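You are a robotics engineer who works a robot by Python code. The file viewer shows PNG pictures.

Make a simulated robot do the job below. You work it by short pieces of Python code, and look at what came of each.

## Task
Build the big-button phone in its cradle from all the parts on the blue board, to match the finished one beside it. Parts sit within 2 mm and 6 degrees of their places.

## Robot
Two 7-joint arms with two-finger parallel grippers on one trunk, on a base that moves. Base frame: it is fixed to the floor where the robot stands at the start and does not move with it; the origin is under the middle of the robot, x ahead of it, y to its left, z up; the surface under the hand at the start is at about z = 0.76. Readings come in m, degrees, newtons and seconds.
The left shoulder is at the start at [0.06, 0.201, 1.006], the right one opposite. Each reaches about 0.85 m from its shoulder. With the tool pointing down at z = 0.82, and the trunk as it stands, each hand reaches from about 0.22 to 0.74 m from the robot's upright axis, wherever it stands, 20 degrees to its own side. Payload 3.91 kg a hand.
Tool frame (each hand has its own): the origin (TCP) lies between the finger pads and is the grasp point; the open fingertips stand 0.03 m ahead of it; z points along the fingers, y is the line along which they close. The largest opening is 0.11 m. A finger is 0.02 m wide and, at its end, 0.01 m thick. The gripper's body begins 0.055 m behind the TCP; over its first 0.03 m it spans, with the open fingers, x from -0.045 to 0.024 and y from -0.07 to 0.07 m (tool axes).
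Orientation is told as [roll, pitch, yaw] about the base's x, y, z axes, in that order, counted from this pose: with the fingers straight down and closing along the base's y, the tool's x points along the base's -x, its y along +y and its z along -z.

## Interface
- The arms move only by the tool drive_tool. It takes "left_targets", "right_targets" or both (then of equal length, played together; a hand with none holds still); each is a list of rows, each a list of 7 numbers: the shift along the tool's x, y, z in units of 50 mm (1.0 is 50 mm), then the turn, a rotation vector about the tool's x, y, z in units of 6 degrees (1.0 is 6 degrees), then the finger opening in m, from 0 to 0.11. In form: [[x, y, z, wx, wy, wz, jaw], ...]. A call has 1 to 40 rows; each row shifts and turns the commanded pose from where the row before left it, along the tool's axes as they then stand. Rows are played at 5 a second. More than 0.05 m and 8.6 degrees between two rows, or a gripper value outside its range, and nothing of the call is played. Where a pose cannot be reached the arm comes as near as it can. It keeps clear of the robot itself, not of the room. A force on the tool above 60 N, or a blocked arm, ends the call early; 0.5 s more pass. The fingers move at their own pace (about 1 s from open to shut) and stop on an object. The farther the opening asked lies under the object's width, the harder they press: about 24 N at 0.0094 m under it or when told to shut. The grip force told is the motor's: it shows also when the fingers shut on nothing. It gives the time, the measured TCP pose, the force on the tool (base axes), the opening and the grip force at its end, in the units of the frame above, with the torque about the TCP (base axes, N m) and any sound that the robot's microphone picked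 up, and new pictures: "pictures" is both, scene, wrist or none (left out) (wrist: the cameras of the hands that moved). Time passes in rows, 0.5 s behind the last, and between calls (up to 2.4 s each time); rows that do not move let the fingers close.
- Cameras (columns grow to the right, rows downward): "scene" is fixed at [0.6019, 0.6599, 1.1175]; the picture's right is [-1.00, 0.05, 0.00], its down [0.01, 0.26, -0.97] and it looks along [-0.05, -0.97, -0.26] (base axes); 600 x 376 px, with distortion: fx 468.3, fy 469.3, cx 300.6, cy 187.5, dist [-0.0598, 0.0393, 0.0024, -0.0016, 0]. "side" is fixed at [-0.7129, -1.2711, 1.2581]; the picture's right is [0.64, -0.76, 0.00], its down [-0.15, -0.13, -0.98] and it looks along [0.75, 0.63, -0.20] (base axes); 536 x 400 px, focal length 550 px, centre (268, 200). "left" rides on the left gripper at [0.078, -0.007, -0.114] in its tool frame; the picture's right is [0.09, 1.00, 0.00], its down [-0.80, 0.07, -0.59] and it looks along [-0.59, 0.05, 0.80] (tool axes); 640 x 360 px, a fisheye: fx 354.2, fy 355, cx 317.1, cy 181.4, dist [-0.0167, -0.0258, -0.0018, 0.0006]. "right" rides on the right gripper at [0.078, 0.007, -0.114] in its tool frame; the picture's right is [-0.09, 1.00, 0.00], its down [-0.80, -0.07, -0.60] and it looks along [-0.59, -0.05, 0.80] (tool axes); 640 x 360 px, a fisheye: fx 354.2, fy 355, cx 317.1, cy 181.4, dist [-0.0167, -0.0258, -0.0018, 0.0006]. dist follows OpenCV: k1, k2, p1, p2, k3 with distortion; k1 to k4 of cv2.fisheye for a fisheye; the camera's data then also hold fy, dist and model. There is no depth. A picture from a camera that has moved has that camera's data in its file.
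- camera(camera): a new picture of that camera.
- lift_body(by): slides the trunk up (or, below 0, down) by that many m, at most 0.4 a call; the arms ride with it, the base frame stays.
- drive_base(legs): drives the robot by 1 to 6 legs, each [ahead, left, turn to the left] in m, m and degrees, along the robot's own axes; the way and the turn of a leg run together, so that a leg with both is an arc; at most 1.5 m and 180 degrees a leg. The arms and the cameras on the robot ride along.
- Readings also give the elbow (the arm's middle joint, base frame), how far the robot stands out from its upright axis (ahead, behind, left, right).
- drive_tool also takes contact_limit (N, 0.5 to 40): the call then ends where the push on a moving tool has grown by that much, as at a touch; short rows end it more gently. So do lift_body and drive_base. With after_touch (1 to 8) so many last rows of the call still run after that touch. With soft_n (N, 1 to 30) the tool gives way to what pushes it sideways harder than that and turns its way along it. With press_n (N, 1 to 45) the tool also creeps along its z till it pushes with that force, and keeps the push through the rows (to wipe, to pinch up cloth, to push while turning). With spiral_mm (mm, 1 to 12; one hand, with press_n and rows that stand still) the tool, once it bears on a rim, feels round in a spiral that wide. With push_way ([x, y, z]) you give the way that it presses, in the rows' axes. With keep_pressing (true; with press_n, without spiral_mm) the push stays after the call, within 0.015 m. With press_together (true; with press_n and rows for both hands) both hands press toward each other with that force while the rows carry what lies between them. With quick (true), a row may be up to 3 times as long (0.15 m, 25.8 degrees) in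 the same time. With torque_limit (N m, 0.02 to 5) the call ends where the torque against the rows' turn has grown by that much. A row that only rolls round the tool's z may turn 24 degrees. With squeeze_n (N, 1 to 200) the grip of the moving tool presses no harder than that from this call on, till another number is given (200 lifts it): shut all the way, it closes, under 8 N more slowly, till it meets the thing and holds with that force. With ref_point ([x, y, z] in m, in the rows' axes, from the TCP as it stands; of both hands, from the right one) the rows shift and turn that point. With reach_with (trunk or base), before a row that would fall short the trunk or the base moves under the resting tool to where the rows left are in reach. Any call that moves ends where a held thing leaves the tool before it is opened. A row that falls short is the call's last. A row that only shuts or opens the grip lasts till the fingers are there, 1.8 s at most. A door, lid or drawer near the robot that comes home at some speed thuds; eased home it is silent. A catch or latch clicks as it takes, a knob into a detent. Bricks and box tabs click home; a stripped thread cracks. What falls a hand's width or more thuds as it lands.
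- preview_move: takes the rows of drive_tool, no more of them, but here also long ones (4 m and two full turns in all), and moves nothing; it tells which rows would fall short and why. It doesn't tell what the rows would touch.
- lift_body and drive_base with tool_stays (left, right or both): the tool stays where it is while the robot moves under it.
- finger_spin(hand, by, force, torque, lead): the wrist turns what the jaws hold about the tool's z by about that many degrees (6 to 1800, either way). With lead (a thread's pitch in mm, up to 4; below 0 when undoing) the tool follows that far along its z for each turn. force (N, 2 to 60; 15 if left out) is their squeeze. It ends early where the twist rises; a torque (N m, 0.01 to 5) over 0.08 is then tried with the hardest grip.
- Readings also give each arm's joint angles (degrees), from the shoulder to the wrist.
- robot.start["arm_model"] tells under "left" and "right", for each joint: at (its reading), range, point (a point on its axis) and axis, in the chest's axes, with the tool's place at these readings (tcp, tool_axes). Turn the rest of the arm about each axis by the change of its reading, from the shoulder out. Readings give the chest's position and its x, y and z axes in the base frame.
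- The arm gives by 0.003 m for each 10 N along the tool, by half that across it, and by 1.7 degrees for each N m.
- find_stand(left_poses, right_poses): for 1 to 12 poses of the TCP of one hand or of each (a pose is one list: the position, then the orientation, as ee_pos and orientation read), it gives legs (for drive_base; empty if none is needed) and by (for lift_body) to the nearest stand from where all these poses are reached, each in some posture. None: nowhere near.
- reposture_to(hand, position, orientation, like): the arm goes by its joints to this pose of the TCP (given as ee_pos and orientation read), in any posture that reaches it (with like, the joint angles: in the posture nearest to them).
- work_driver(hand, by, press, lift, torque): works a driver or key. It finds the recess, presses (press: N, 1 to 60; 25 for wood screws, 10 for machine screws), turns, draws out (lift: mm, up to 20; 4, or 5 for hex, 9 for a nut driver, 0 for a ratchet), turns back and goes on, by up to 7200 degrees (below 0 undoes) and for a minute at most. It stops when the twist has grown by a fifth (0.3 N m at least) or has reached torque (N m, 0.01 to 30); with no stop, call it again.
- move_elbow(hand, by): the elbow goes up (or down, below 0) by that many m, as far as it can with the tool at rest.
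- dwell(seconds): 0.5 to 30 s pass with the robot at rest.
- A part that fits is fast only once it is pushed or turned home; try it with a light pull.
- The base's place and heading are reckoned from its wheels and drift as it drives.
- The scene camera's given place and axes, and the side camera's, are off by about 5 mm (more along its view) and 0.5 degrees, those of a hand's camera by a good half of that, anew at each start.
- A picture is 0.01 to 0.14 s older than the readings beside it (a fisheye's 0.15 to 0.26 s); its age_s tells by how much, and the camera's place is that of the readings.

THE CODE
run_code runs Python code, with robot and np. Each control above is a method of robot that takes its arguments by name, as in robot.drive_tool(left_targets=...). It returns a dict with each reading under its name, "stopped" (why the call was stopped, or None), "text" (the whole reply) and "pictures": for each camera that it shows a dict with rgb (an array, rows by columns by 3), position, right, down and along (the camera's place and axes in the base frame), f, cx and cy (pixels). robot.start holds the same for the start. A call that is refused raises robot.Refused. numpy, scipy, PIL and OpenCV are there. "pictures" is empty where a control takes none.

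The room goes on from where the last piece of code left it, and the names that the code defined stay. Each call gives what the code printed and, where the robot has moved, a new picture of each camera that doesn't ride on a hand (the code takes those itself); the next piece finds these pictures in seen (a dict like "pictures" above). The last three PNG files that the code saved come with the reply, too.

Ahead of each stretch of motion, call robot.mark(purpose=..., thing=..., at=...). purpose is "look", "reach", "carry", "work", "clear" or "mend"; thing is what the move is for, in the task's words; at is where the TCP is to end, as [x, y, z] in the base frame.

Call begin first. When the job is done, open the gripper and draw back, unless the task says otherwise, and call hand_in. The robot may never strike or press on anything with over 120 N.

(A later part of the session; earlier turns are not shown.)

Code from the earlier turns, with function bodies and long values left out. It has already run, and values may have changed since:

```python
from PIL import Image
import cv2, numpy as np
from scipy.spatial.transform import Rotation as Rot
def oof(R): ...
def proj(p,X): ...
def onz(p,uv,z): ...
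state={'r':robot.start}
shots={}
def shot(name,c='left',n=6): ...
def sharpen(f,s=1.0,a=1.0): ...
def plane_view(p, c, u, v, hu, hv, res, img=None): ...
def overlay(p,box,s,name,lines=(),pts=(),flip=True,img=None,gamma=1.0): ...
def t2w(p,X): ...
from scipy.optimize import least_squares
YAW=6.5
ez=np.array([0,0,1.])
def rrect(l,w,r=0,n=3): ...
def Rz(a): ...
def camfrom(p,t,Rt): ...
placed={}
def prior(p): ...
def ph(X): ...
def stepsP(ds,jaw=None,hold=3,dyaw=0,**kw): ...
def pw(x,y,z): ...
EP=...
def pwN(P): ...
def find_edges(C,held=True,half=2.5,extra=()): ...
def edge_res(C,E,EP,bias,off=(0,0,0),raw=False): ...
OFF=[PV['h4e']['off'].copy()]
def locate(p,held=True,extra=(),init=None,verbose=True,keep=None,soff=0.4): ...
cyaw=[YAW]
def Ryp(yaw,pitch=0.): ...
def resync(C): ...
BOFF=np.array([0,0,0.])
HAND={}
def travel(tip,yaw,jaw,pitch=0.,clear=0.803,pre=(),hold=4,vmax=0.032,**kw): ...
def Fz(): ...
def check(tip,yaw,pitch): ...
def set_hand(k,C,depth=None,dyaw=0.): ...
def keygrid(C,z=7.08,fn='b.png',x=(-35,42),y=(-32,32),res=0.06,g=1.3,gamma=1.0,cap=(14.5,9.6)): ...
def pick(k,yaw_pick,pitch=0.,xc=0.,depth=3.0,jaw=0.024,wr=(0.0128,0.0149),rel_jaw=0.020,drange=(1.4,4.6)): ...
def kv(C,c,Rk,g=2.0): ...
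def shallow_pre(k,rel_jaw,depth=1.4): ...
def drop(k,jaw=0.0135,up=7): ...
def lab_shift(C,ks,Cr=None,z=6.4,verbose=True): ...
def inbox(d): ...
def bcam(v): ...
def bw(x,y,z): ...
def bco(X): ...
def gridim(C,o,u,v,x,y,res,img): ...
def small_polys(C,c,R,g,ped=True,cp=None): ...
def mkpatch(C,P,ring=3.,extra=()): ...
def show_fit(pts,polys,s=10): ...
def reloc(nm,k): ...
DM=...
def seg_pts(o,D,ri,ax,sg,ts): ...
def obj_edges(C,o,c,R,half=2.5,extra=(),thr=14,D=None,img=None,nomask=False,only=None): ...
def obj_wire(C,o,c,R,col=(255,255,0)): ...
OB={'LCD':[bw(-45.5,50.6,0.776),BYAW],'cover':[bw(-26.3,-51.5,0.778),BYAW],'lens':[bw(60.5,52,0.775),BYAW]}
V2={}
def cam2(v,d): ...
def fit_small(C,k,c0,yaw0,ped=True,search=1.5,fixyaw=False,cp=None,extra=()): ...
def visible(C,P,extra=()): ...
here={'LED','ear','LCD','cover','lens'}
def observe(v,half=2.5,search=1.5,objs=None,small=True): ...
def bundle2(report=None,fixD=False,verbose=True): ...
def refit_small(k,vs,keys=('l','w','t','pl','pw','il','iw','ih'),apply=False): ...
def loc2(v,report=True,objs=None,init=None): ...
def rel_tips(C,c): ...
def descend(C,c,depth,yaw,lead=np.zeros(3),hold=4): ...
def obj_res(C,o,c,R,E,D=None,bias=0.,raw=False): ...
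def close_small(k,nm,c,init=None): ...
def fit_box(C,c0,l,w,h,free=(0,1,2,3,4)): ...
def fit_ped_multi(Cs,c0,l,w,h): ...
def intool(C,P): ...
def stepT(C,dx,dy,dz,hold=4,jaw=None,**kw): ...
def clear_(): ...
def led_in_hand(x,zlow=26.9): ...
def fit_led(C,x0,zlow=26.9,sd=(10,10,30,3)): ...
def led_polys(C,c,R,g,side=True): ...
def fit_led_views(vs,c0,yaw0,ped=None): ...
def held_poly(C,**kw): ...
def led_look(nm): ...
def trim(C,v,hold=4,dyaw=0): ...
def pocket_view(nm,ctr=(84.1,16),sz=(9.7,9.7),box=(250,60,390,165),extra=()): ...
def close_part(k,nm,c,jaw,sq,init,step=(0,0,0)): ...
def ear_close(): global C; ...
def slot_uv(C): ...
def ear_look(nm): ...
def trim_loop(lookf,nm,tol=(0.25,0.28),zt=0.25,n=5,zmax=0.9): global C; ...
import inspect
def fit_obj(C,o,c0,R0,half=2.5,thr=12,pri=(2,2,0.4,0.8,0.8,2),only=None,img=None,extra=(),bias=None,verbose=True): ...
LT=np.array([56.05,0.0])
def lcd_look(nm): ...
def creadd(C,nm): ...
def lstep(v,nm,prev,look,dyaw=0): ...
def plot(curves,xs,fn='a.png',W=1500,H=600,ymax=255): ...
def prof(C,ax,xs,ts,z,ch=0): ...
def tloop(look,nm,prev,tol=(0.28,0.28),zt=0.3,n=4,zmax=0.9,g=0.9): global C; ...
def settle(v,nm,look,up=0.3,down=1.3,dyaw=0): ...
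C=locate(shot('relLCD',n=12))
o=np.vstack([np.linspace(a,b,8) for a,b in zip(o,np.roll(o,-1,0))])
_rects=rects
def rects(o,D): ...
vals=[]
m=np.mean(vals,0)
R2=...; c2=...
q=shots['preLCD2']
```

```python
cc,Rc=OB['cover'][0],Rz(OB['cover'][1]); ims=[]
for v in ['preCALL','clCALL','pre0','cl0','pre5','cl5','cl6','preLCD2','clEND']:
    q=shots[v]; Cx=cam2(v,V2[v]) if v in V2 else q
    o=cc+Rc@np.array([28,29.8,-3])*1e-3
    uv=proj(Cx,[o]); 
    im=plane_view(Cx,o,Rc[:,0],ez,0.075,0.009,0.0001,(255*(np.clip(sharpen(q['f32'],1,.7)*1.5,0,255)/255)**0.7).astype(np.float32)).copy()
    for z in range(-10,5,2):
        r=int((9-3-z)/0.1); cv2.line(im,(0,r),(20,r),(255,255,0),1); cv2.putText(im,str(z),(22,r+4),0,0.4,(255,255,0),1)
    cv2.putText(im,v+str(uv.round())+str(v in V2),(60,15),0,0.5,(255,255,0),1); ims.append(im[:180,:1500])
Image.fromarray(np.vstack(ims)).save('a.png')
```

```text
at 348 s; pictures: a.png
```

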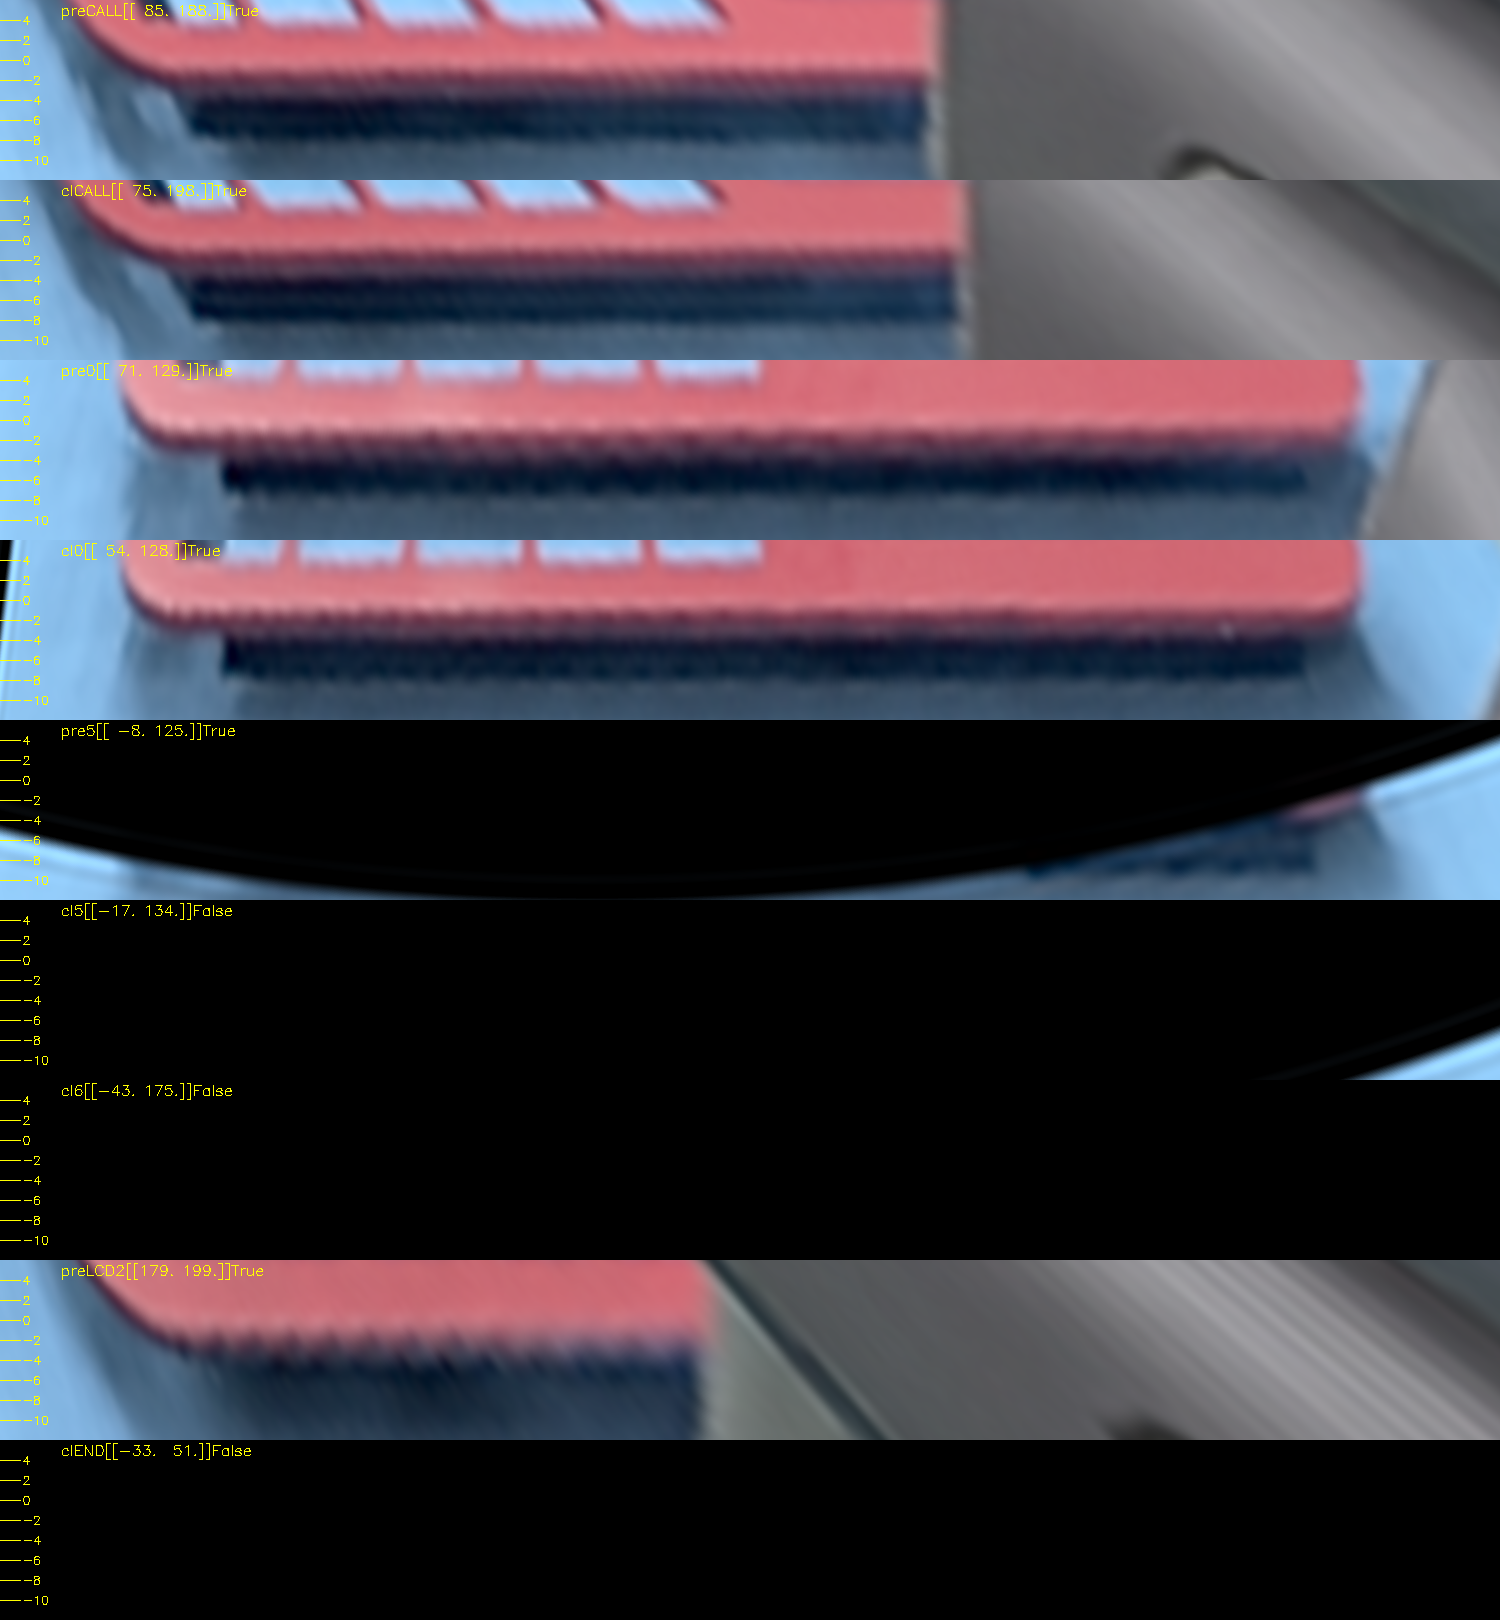

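```python
sc=seen['scene']
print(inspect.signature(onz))
for uv in [(275,198),(316,197)]: print(onz(sc,np.array([uv],float),0.763))
cg=cc+Rc@np.array([28,0,0])*1e-3; print(cg)
print(check(cg+ez*0.007,6.4,0))
q=shots['board1']; Image.fromarray(cv2.resize(q['rgb'][::-1,::-1],None,fx=2.5,fy=2.5,interpolation=cv2.INTER_CUBIC)).save('a.png')
```

```text
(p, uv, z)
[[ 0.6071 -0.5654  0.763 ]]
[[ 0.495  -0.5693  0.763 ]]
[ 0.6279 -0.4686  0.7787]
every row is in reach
at 348 s; pictures: scene, side, a.png
```

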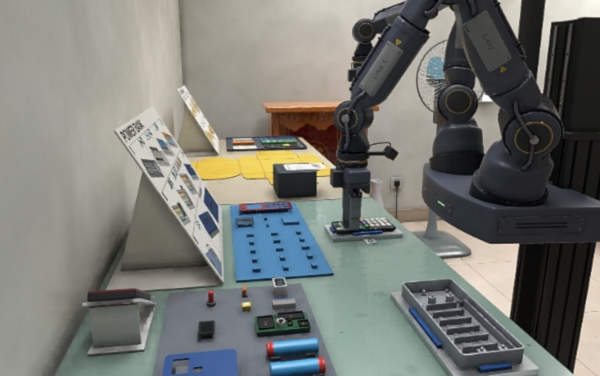

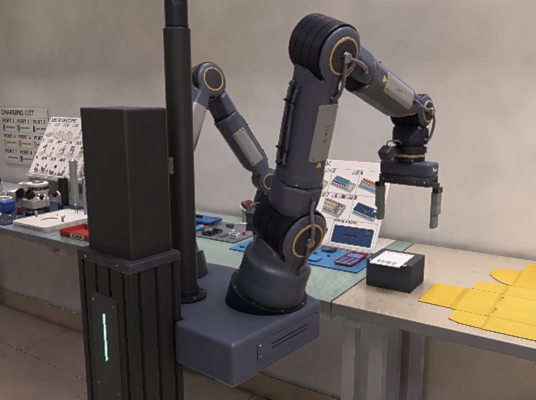

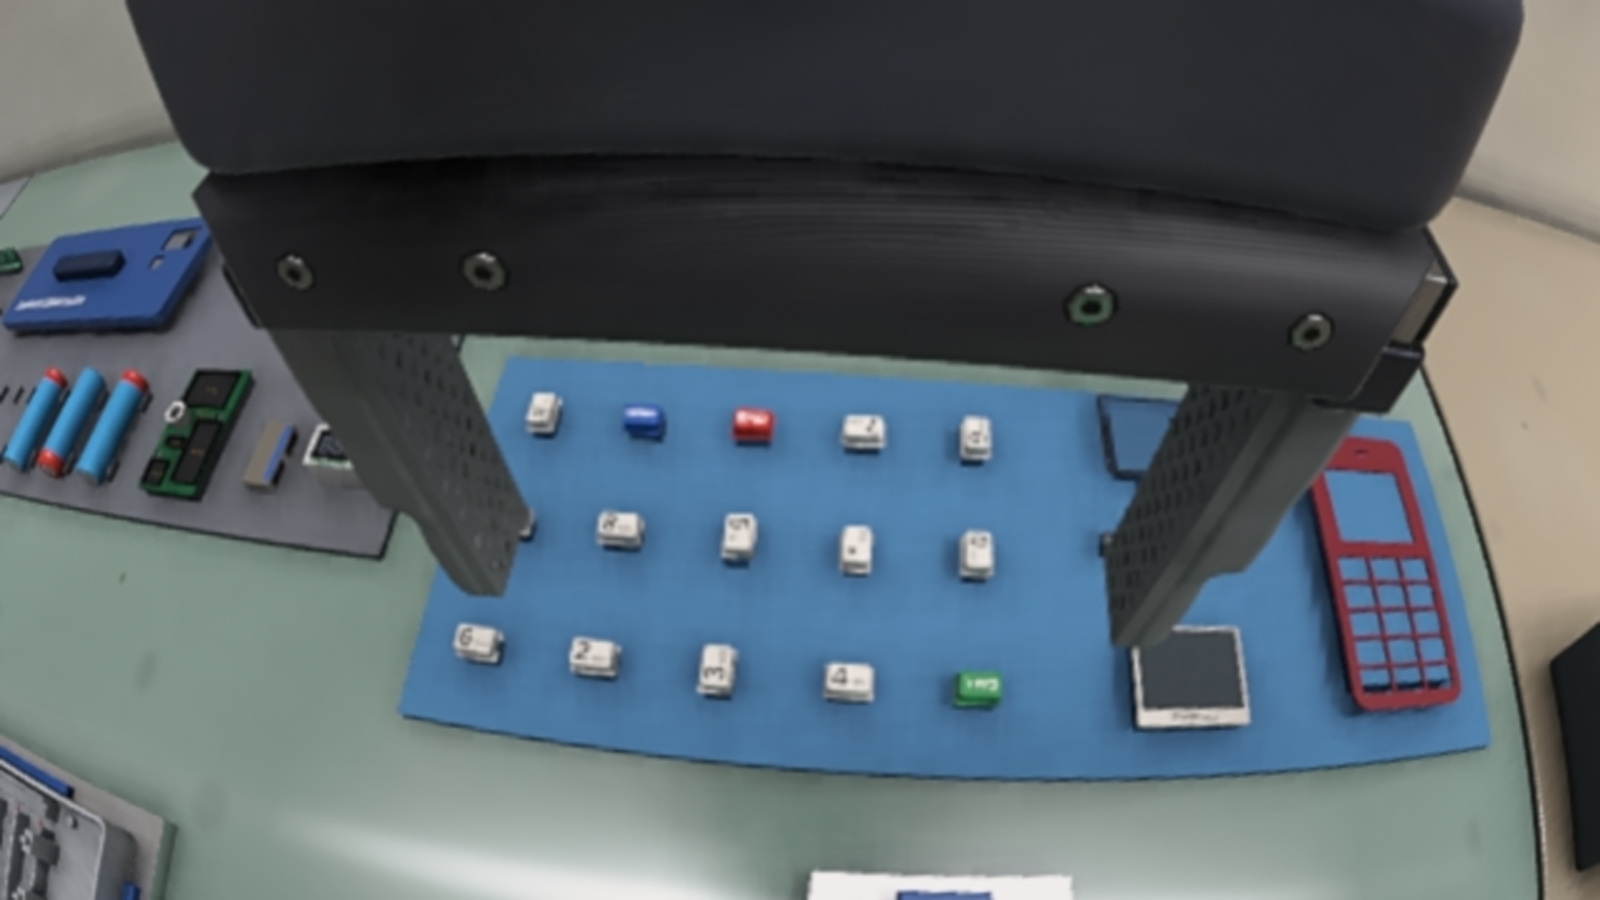

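```python
robot.mark(purpose='reach',thing='red front cover',at=list(cg+ez*0.027))
resync(C)
travel(cg+ez*0.0075-BOFF*0,6.45,0.072,clear=0.803,pre=[(0,0,5,0.049)])
here.add('cover')
C=loc2('preCov',objs={'cover'},init=np.r_[0.3,-0.9,0.8,0,0,0])
cc,Rc=OB['cover'][0],Rz(OB['cover'][1]); cg=cc+Rc@np.array([28,0,0])*1e-3
print(rel_tips(C,cg).round(2), oof(C['tcp'][1]).round(2), OB['cover'], Fz())
overlay(C,(170,0,470,225),5,'a.png',obj_wire(C,'cover',cc,Rc),img=C['f32']*1.2,gamma=0.9)
```

```text
t 351.0 stop None pos [0.6271, -0.4698, 0.8159] ori [-0.2, 0.1, 6.1] F [-0.5, 1.3, 0.2] w 0.0724 g 0.0 q [-23.1, 70.3, -3.8, 53.7, -16.4, 64.6, 36.0]
    ["left joints allow a turn about the tool's z of: [220.0, -150.0]"]
    err mm [-0.8 -1.2 -0.3] deg [-0.21  0.08 -0.35]
   preCov [ 0.45 -0.64  0.42  0.   -0.02 -0.07] sd [0.12 0.12 0.23] {'cover': (58, 0.29)} {}
[ 0.38  1.68 -7.95] [-0.19  0.1   5.98] [array([ 0.6   , -0.4717,  0.7787]), np.float64(6.375406201177333)] [-0.13  0.09  0.18]
at 351 s; pictures: scene, side, a.png
```

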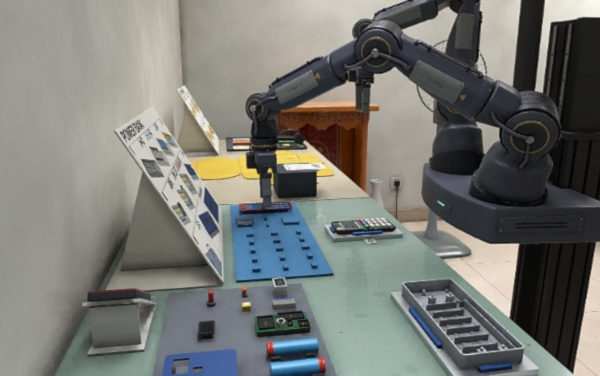

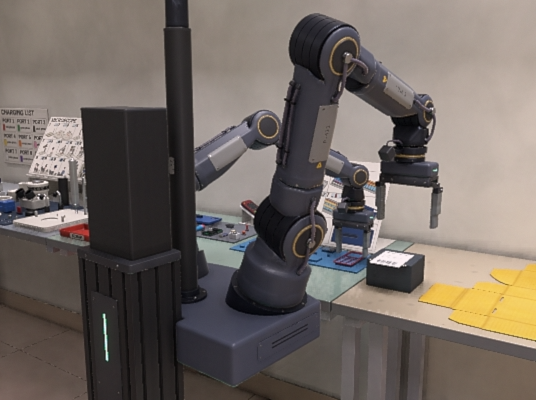

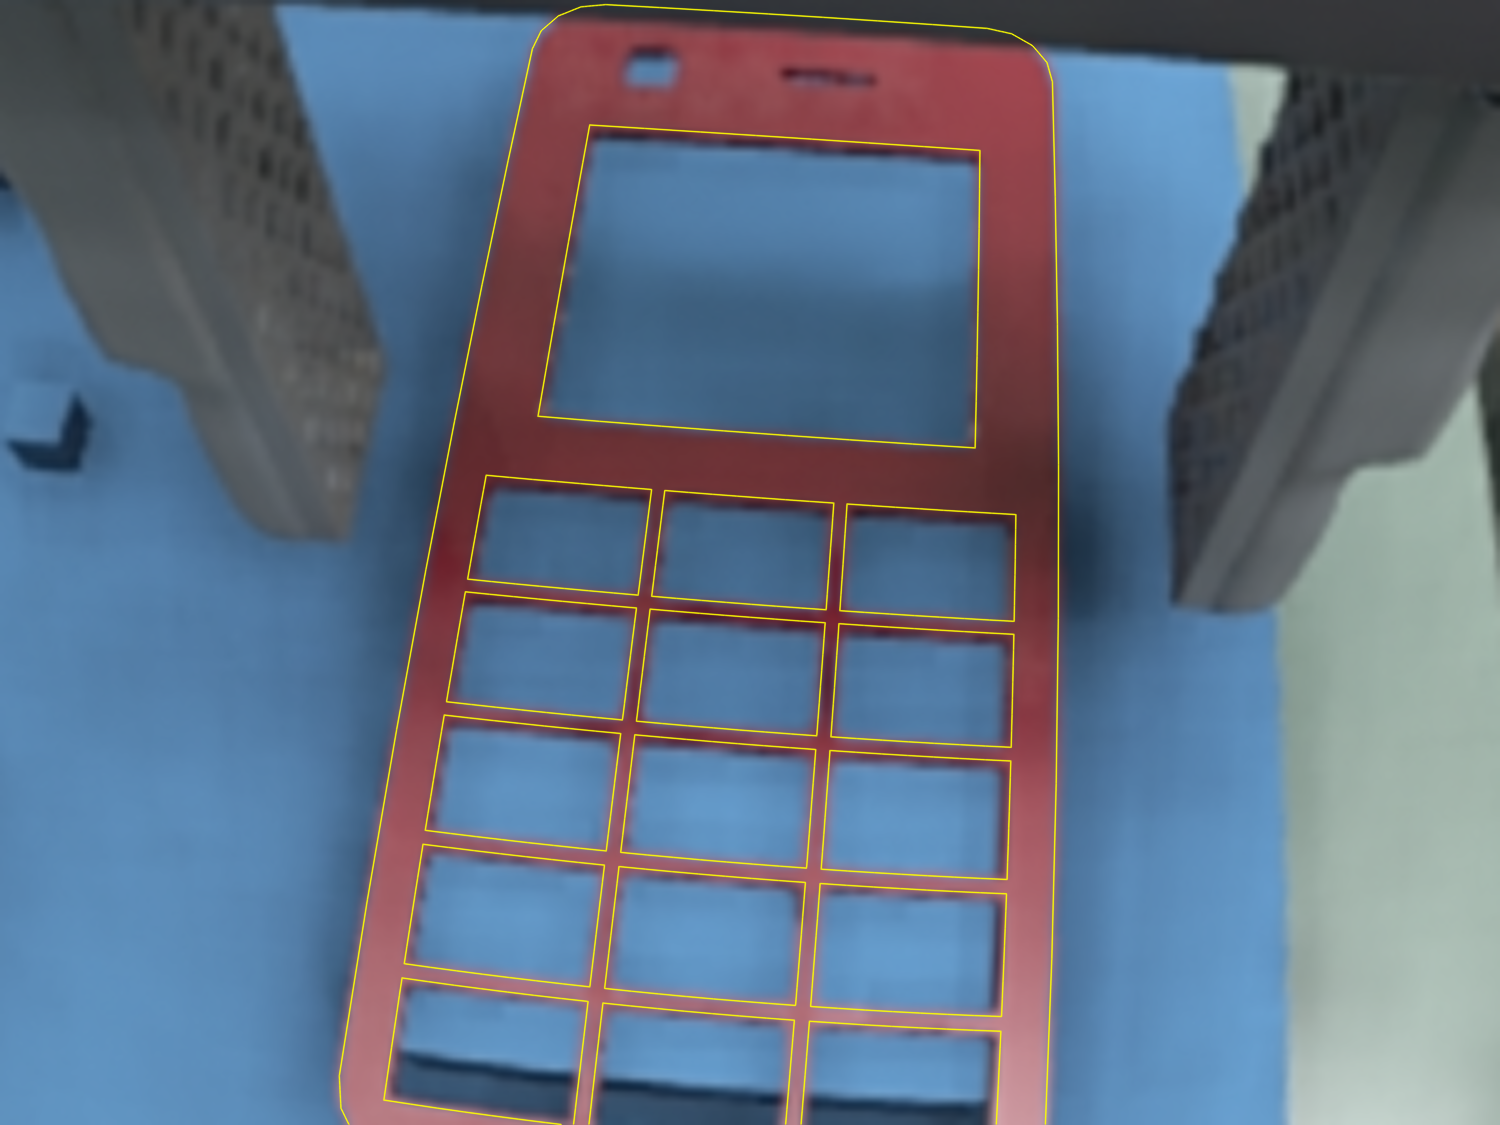

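```python
resync(C); cyaw[0]+=0.25
stepsP([(0.3,1.45,-7),(0,0,-3.75)],hold=4,quiet=True,dyaw=0.25)
C=loc2('preCov2',objs={'cover'},init=V2['preCov'])
cc,Rc=OB['cover'][0],Rz(OB['cover'][1]); cg=cc+Rc@np.array([28,0,0])*1e-3
print(rel_tips(C,cg).round(2), oof(C['tcp'][1]).round(2), OB['cover'], Fz())
overlay(C,(170,0,470,225),5,'a.png',obj_wire(C,'cover',cc,Rc),img=C['f32']*1.2,gamma=0.9)
```

```text
preCov2 [ 0.07 -0.5   1.72  0.   -0.04 -0.04] sd [0.1  0.11 0.2 ] {'cover': (57, 0.27)} {}
[ 0.11 -0.31  3.9 ] [-0.2   0.23  6.5 ] [array([ 0.6   , -0.4717,  0.7787]), np.float64(6.379717689436097)] [-0.16 -0.15 -0.07]
at 352 s; pictures: scene, side, a.png
```

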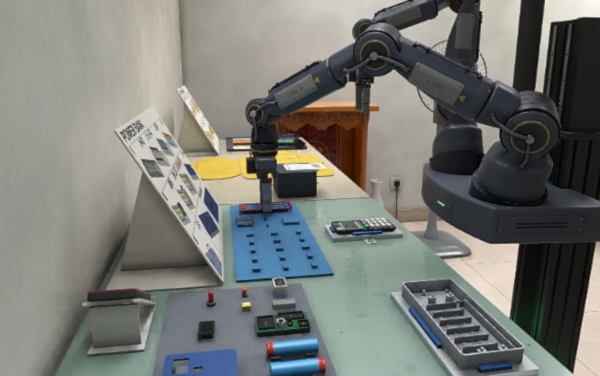

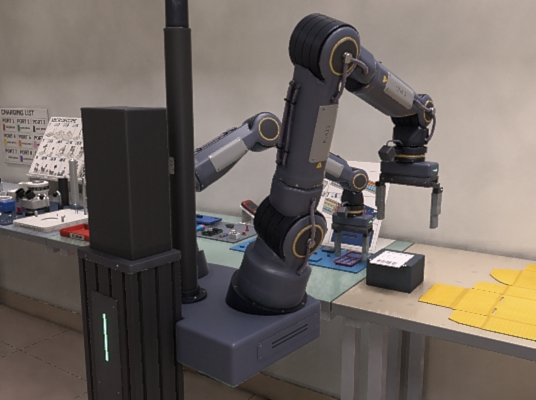

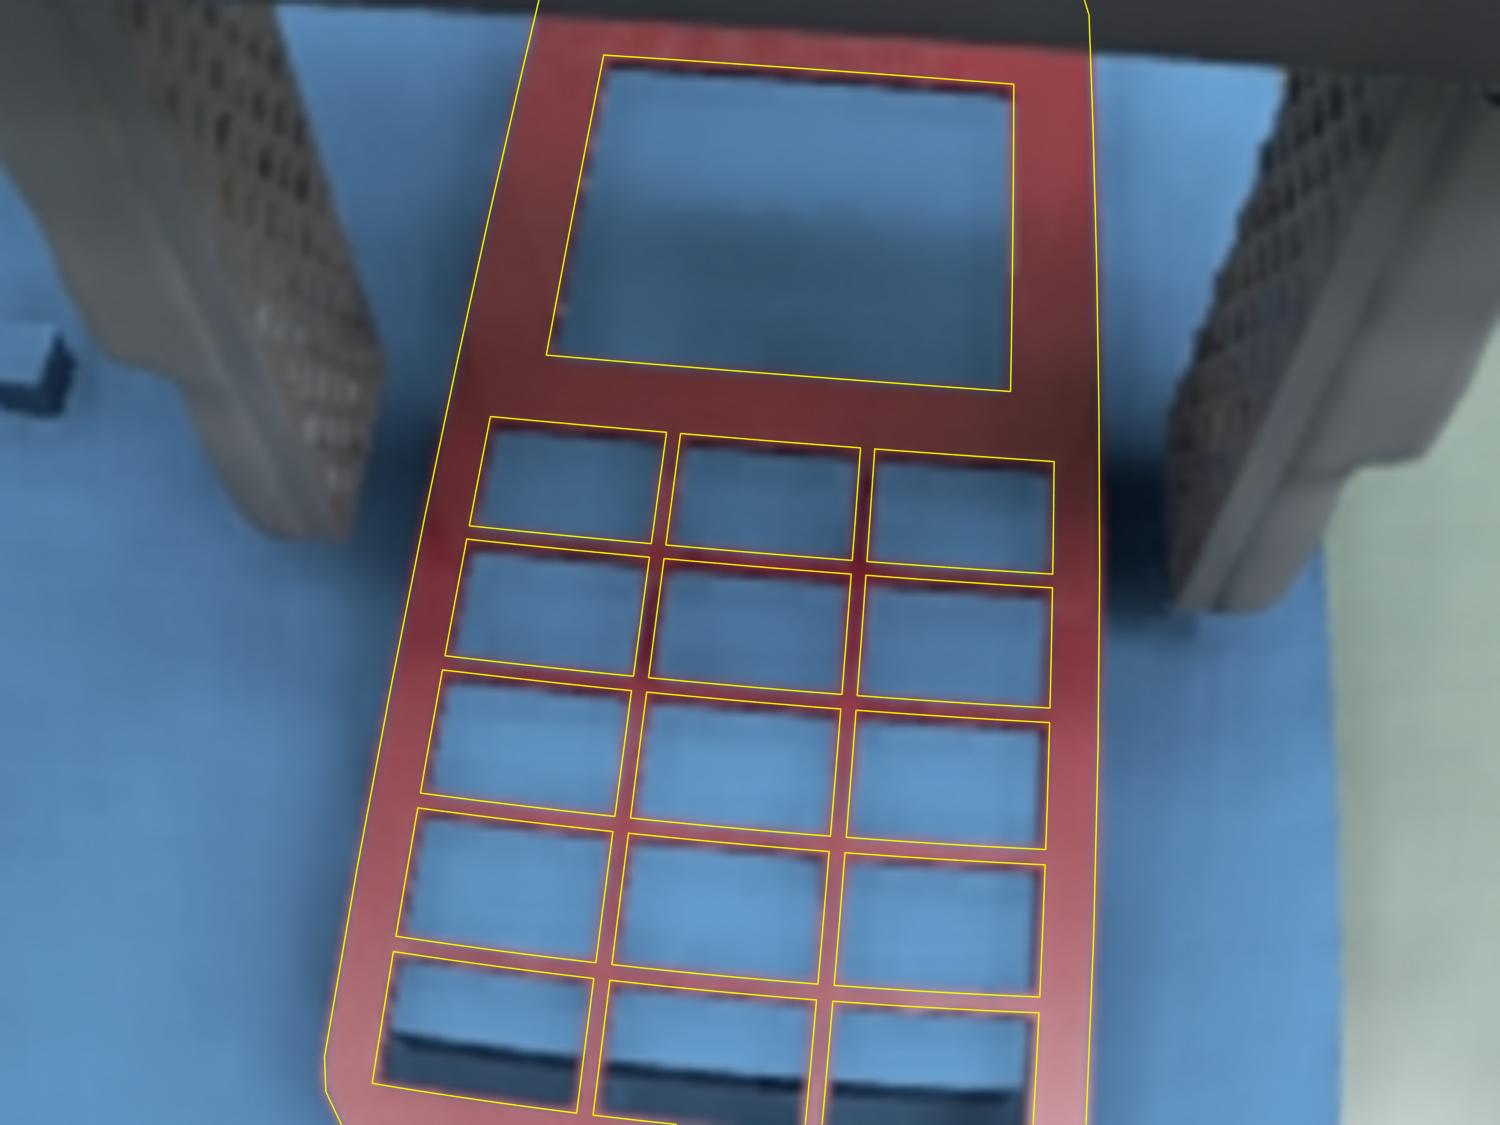

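```python
resync(C); stepsP([(0,-0.15,0.55,0.072),(0,0,0,0.055),(0,0,0,0.055)],hold=3,squeeze_n=13)
C=loc2('clCov',objs={'cover'},init=V2['preCov2'])
cc,Rc=OB['cover'][0],Rz(OB['cover'][1]); cg=cc+Rc@np.array([28,0,0])*1e-3
print(rel_tips(C,cg).round(2), oof(C['tcp'][1]).round(2), OB['cover'], Fz())
overlay(C,(170,0,470,225),5,'a.png',obj_wire(C,'cover',cc,Rc),img=C['f32']*1.2,gamma=0.9)
```

```text
t 354.6 stop None pos [0.6277, -0.4671, 0.8046] ori [0.0, 0.0, 6.5] F [0.4, 1.0, 0.5] w 0.0596 g 12.0 q [-22.9, 71.1, -4.2, 54.2, -16.5, 63.1, 36.6]
    ["left joints allow a turn about the tool's z of: [220.0, -160.0]"]
    err mm [-0.   1.4 -0.7] deg [ 0.   0.  -0.2]
   clCov [-0.57 -1.17  0.41 -0.04 -0.01  0.06] sd [0.1  0.11 0.2 ] {'cover': (56, 0.25)} {}
[ 0.33 -0.07  3.43] [ 0.01 -0.02  6.57] [array([ 0.6   , -0.4717,  0.7787]), np.float64(6.373263933645161)] [0.11 0.31 0.67]
at 355 s; pictures: scene, side, a.png
```

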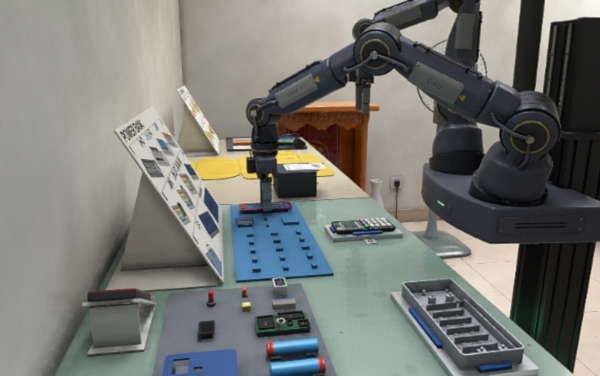

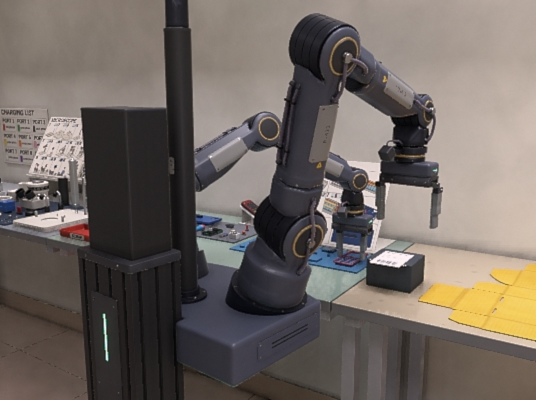

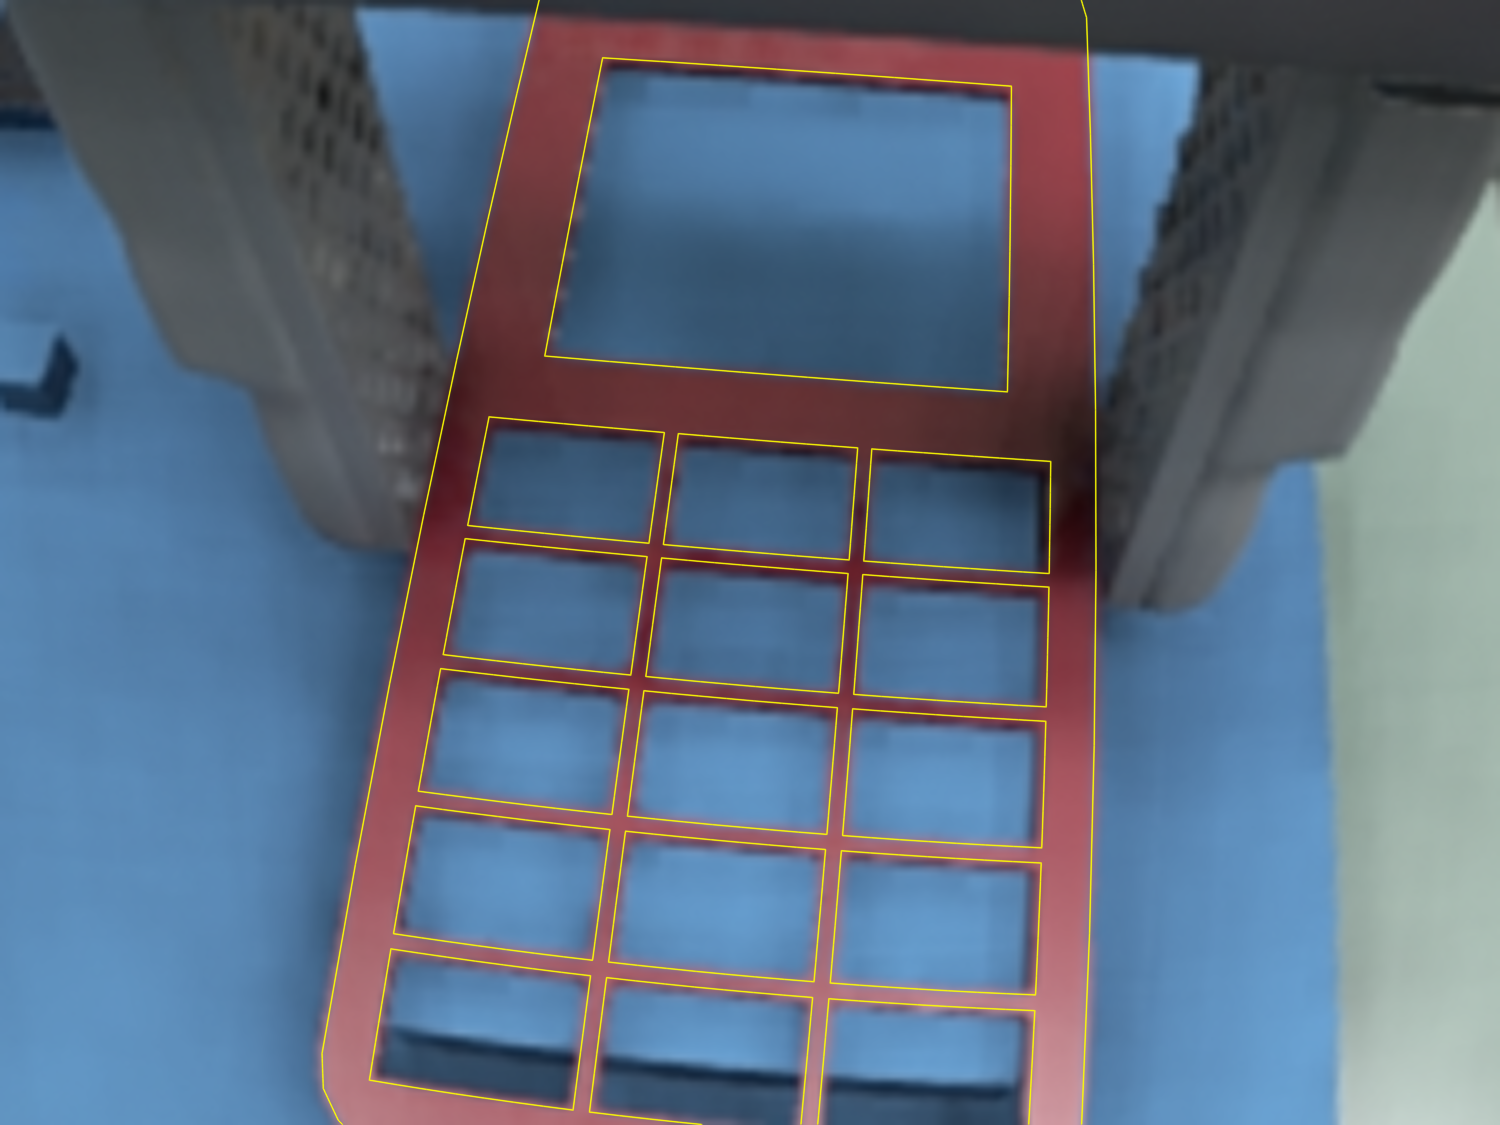

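```python
c1,R1=fit_obj(C,'cover',cc,Rc,half=2.0,thr=9,pri=(1,1,0.5,0.3,0.3,1))
t,R=C['tcp']; HAND.update(k='cover',c=R.T@(c1-t),R=R.T@R1); print(HAND['c']*1e3, Rot.from_matrix(HAND['R']@Ryp(0,0).T).as_rotvec(degrees=True))
here.discard('cover')
gx=28-0.33
robot.mark(purpose='carry',thing='red front cover',at=list(pw(gx,0,2.1+30)))
resync(C)
travel(pw(gx-0.5,-1.0,12.0),YAW,0.055,clear=0.808,pre=[(0,0,3,0.055),(0,0,6,0.055)],vmax=0.026)
q=shot('hovCov',n=12)
overlay(q,(170,0,470,225),5,'a.png',img=q['f32']*1.1,gamma=0.9)
```

```text
fit cover edges 56 rms 0.24 x [-0.01 -0.01  0.05  0.26  0.02 -0.02] sd [0.08 0.04 0.22 0.3  0.18 0.08]
[27.6818  0.0207 26.5162] [-0.2443  0.0431  0.2158]
t 358.8 stop None pos [0.4127, -0.3022, 0.8201] ori [0.0, 0.0, 6.5] F [0.6, 0.1, -0.6] w 0.0596 g 12.3 q [-19.4, 34.3, -11.1, 119.9, -25.8, 32.5, 39.4]
    ["left joints allow a turn about the tool's z of: [240.0, -210.0]"]
    err mm [ 0.9  2.2 -0.8] deg [0. 0. 0.]
at 359 s; pictures: scene, side, a.png
```

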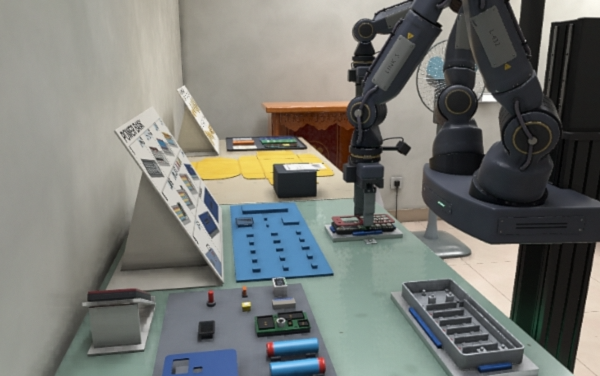

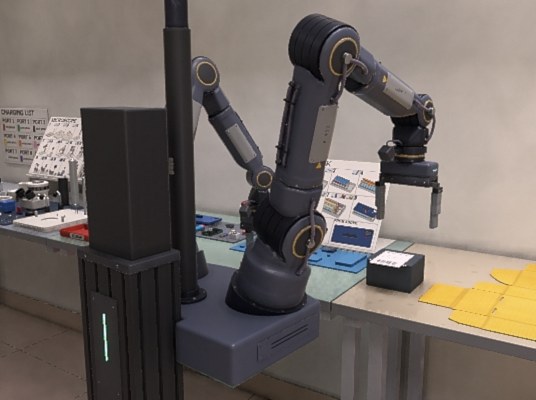

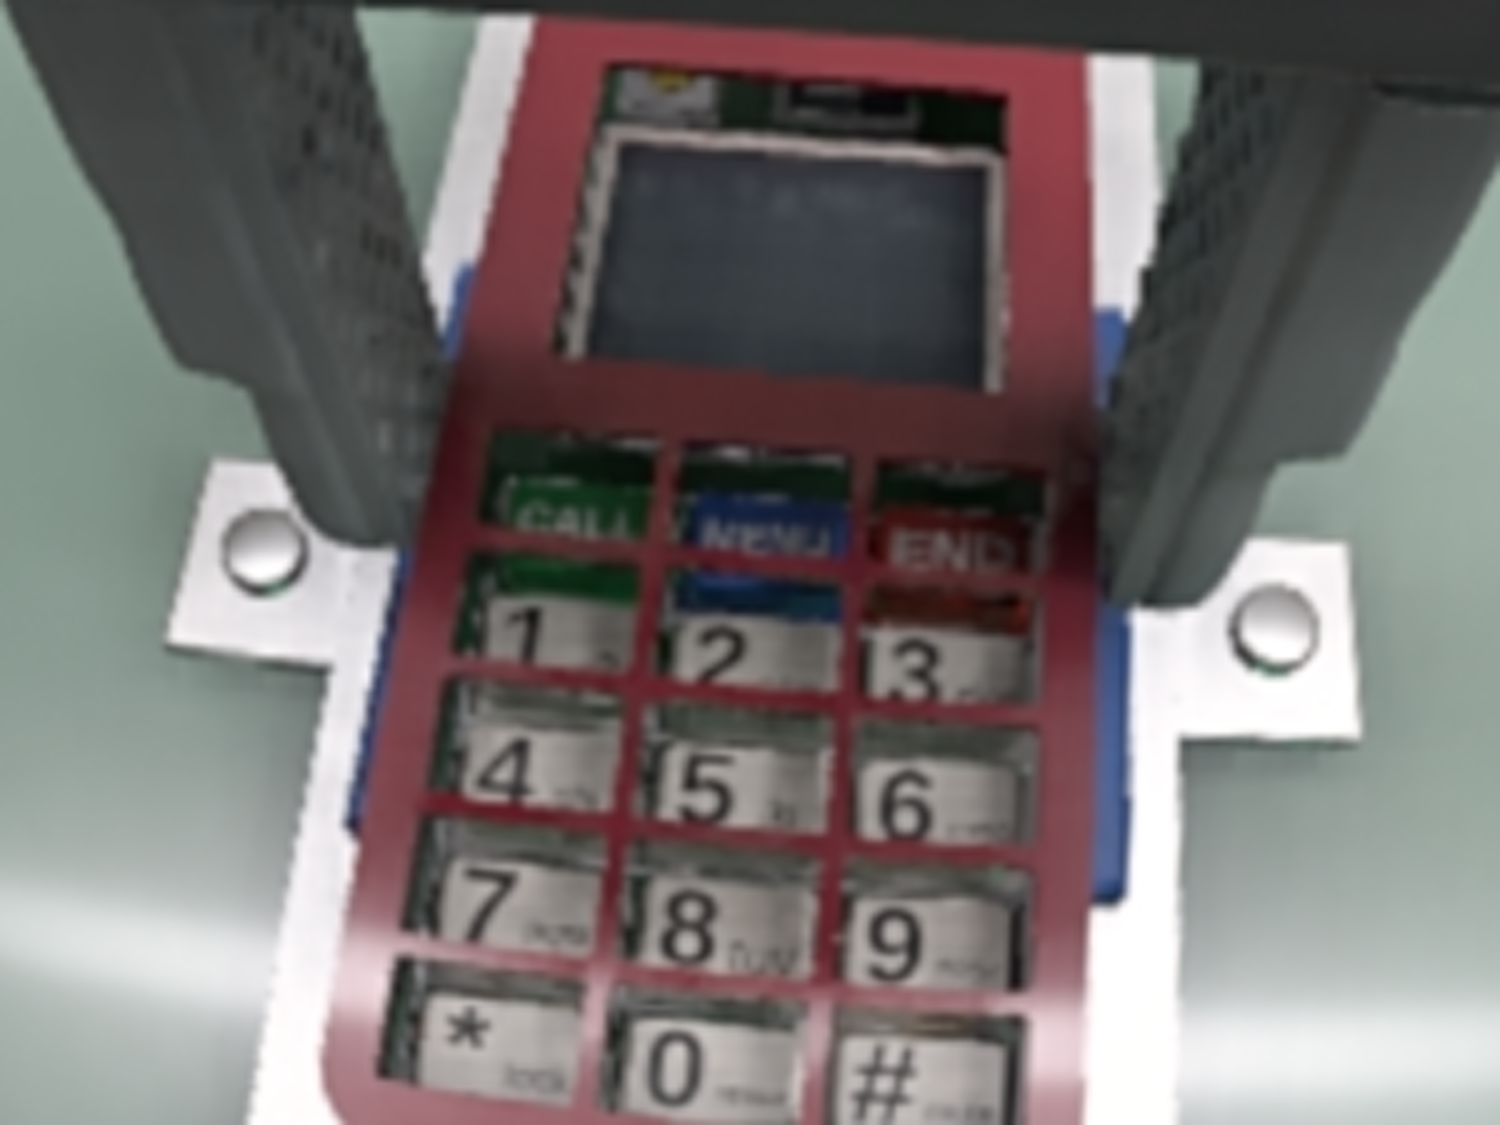

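```python
LCDP=(pw(56.28,0.07,2.93),Rz(YAW))
def cov_pose(C): t,R=C['tcp']; return t+R@HAND['c'],R@HAND['R']
def cov_poly(C,cp=None):
    c,R=cov_pose(C) if cp is None else cp; q=rrect(130,60.5,7,4)+[28.2,0]
    q=np.vstack([np.linspace(a,b,6) for a,b in zip(q,np.roll(q,-1,0))])
    return proj(C,c+np.vstack([np.c_[q,np.full(len(q),z)] for z in(0,-3.5)])@R.T*1e-3)
def win_mask(C,cp=None):
    c,R=cov_pose(C) if cp is None else cp; q=rrect(36,41.6)+[56.1,0]; q=np.vstack([np.linspace(a,b,6) for a,b in zip(q,np.roll(q,-1,0))]); ms=[]
    for z in(0,-1.8):
        m=np.zeros((360,640),np.uint8); cv2.fillPoly(m,[np.round(proj(C,c+np.c_[q,np.full(len(q),z)]@R.T*1e-3)).astype(np.int32)],1); ms.append(m)
    return cv2.erode(ms[0]&ms[1],np.ones((3,3),np.uint8))
def locate_cov(p,cp=None,soff=0.25,verbose=True,scr=True):
    t0,Rp=prior(p); x=np.r_[0.5,-0.6,0.6,np.zeros(4),OFF[0]]
    P=lambda x:camfrom(p,t0+x[:3]*1e-3,Rot.from_rotvec(x[3:6],degrees=True).as_matrix()@Rp)
    for it,half in enumerate((6,3.5,2.5,2.5)):
        C=P(x); E=[e for e in find_edges(C,False,half,[cov_poly(C,cp)]) if e[0][0][0]!='t']; S=[]
        if it>0 and scr:
            m=win_mask(C,cp)
            for ri,ax,sg,br,T,U,N in obj_edges(C,'SCR',*LCDP,2.0,thr=10,nomask=True):
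                ok=m[np.round(U[:,1]).astype(int),np.round(U[:,0]).astype(int)]>0
                if ok.sum()>=5: S.append((ri,ax,sg,br,T[ok],U[ok],N[ok]))
        def f(x):
            C=P(x); out=edge_res(C,E,EP,x[6],x[7:])
            for s_ in S: out.append(obj_res(C,'SCR',*LCDP,[s_],None,0.,True)/np.sqrt(0.3**2+len(s_[4])*0.2**2))
            return np.concatenate(out+[x[:3]/3,x[3:6]/0.15,x[6:7]/0.1,(x[7:]-OFF[0])/soff])
        s=least_squares(f,x,loss='soft_l1'); x=s.x
    C=P(x); sd=np.sqrt(np.diag(np.linalg.inv(s.jac.T@s.jac))); C['off']=x[7:].copy(); C['E']=E; C['S']=S
    er=np.array([r.mean() for r in edge_res(C,E,EP,x[6],x[7:],True)])
    if verbose: print('  loc: edges %d (%.2f) scr'%(len(E),np.sqrt((er**2).mean())),[round(obj_res(C,'SCR',*LCDP,[s_],None,0.,True).mean(),2) for s_ in S],'sd',sd[:3].round(2),'vs read',x[:6].round(1),'off',x[7:].round(2),'tips',ph(t2w(C,[0,0,.03])[0]).round(2),'ori',oof(C['tcp'][1]).round(2))
    return C
def cov_look(nm,new=True,pri=(0.5,0.2,0.3,0.3,0.6,0.2)):
    C=locate_cov(shot(nm,n=12) if new else shots[nm]); HAND['last']=C; c,R=cov_pose(C)
    o=ph(c); rv=Rot.from_matrix(Rz(-YAW)@R).as_rotvec(degrees=True); HAND['d']=o; HAND['ye']=rv[2]
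    print('  cover origin',o.round(2),'rot',rv.round(2),'mid',ph(c+R@[0.028,0,0]).round(2),'F',Fz(),'T',state['r']['left_torque'],'w',state['r']['left_width'],state['r']['left_grip_force'])
    overlay(C,(170,0,470,225),5,'a.png',obj_wire(C,'cover',c,R),pts=[(np.vstack([e[2] for e in C['E']]+[e[5] for e in C['S']]),(0,255,255))],img=C['f32']*1.1,gamma=0.9); return C
OFF[0]=np.array([-0.2,0.43,0.16])
C=cov_look('hovCov',False)
keygrid(C,z=6.4,x=(-40,45),y=(-40,40))
```

```text
loc: edges 9 (0.04) scr [np.float64(0.01), np.float64(-0.19), np.float64(-0.2)] sd [0.24 0.13 0.14] vs read [-0.2 -0.9  1.3  0.  -0.   0. ] off [-0.23  0.39  0.11] tips [27.84  0.3  12.05] ori [-0.02  0.    6.5 ]
  cover origin [ 0.16  0.32 15.53] rot [ 0.22  0.04 -0.22] mid [28.16  0.22 15.51] F [-0.31  0.06  0.03] T [0.04, 0.01, 0.02] w 0.0596 12.3
at 359 s; pictures: a.png, b.png
```

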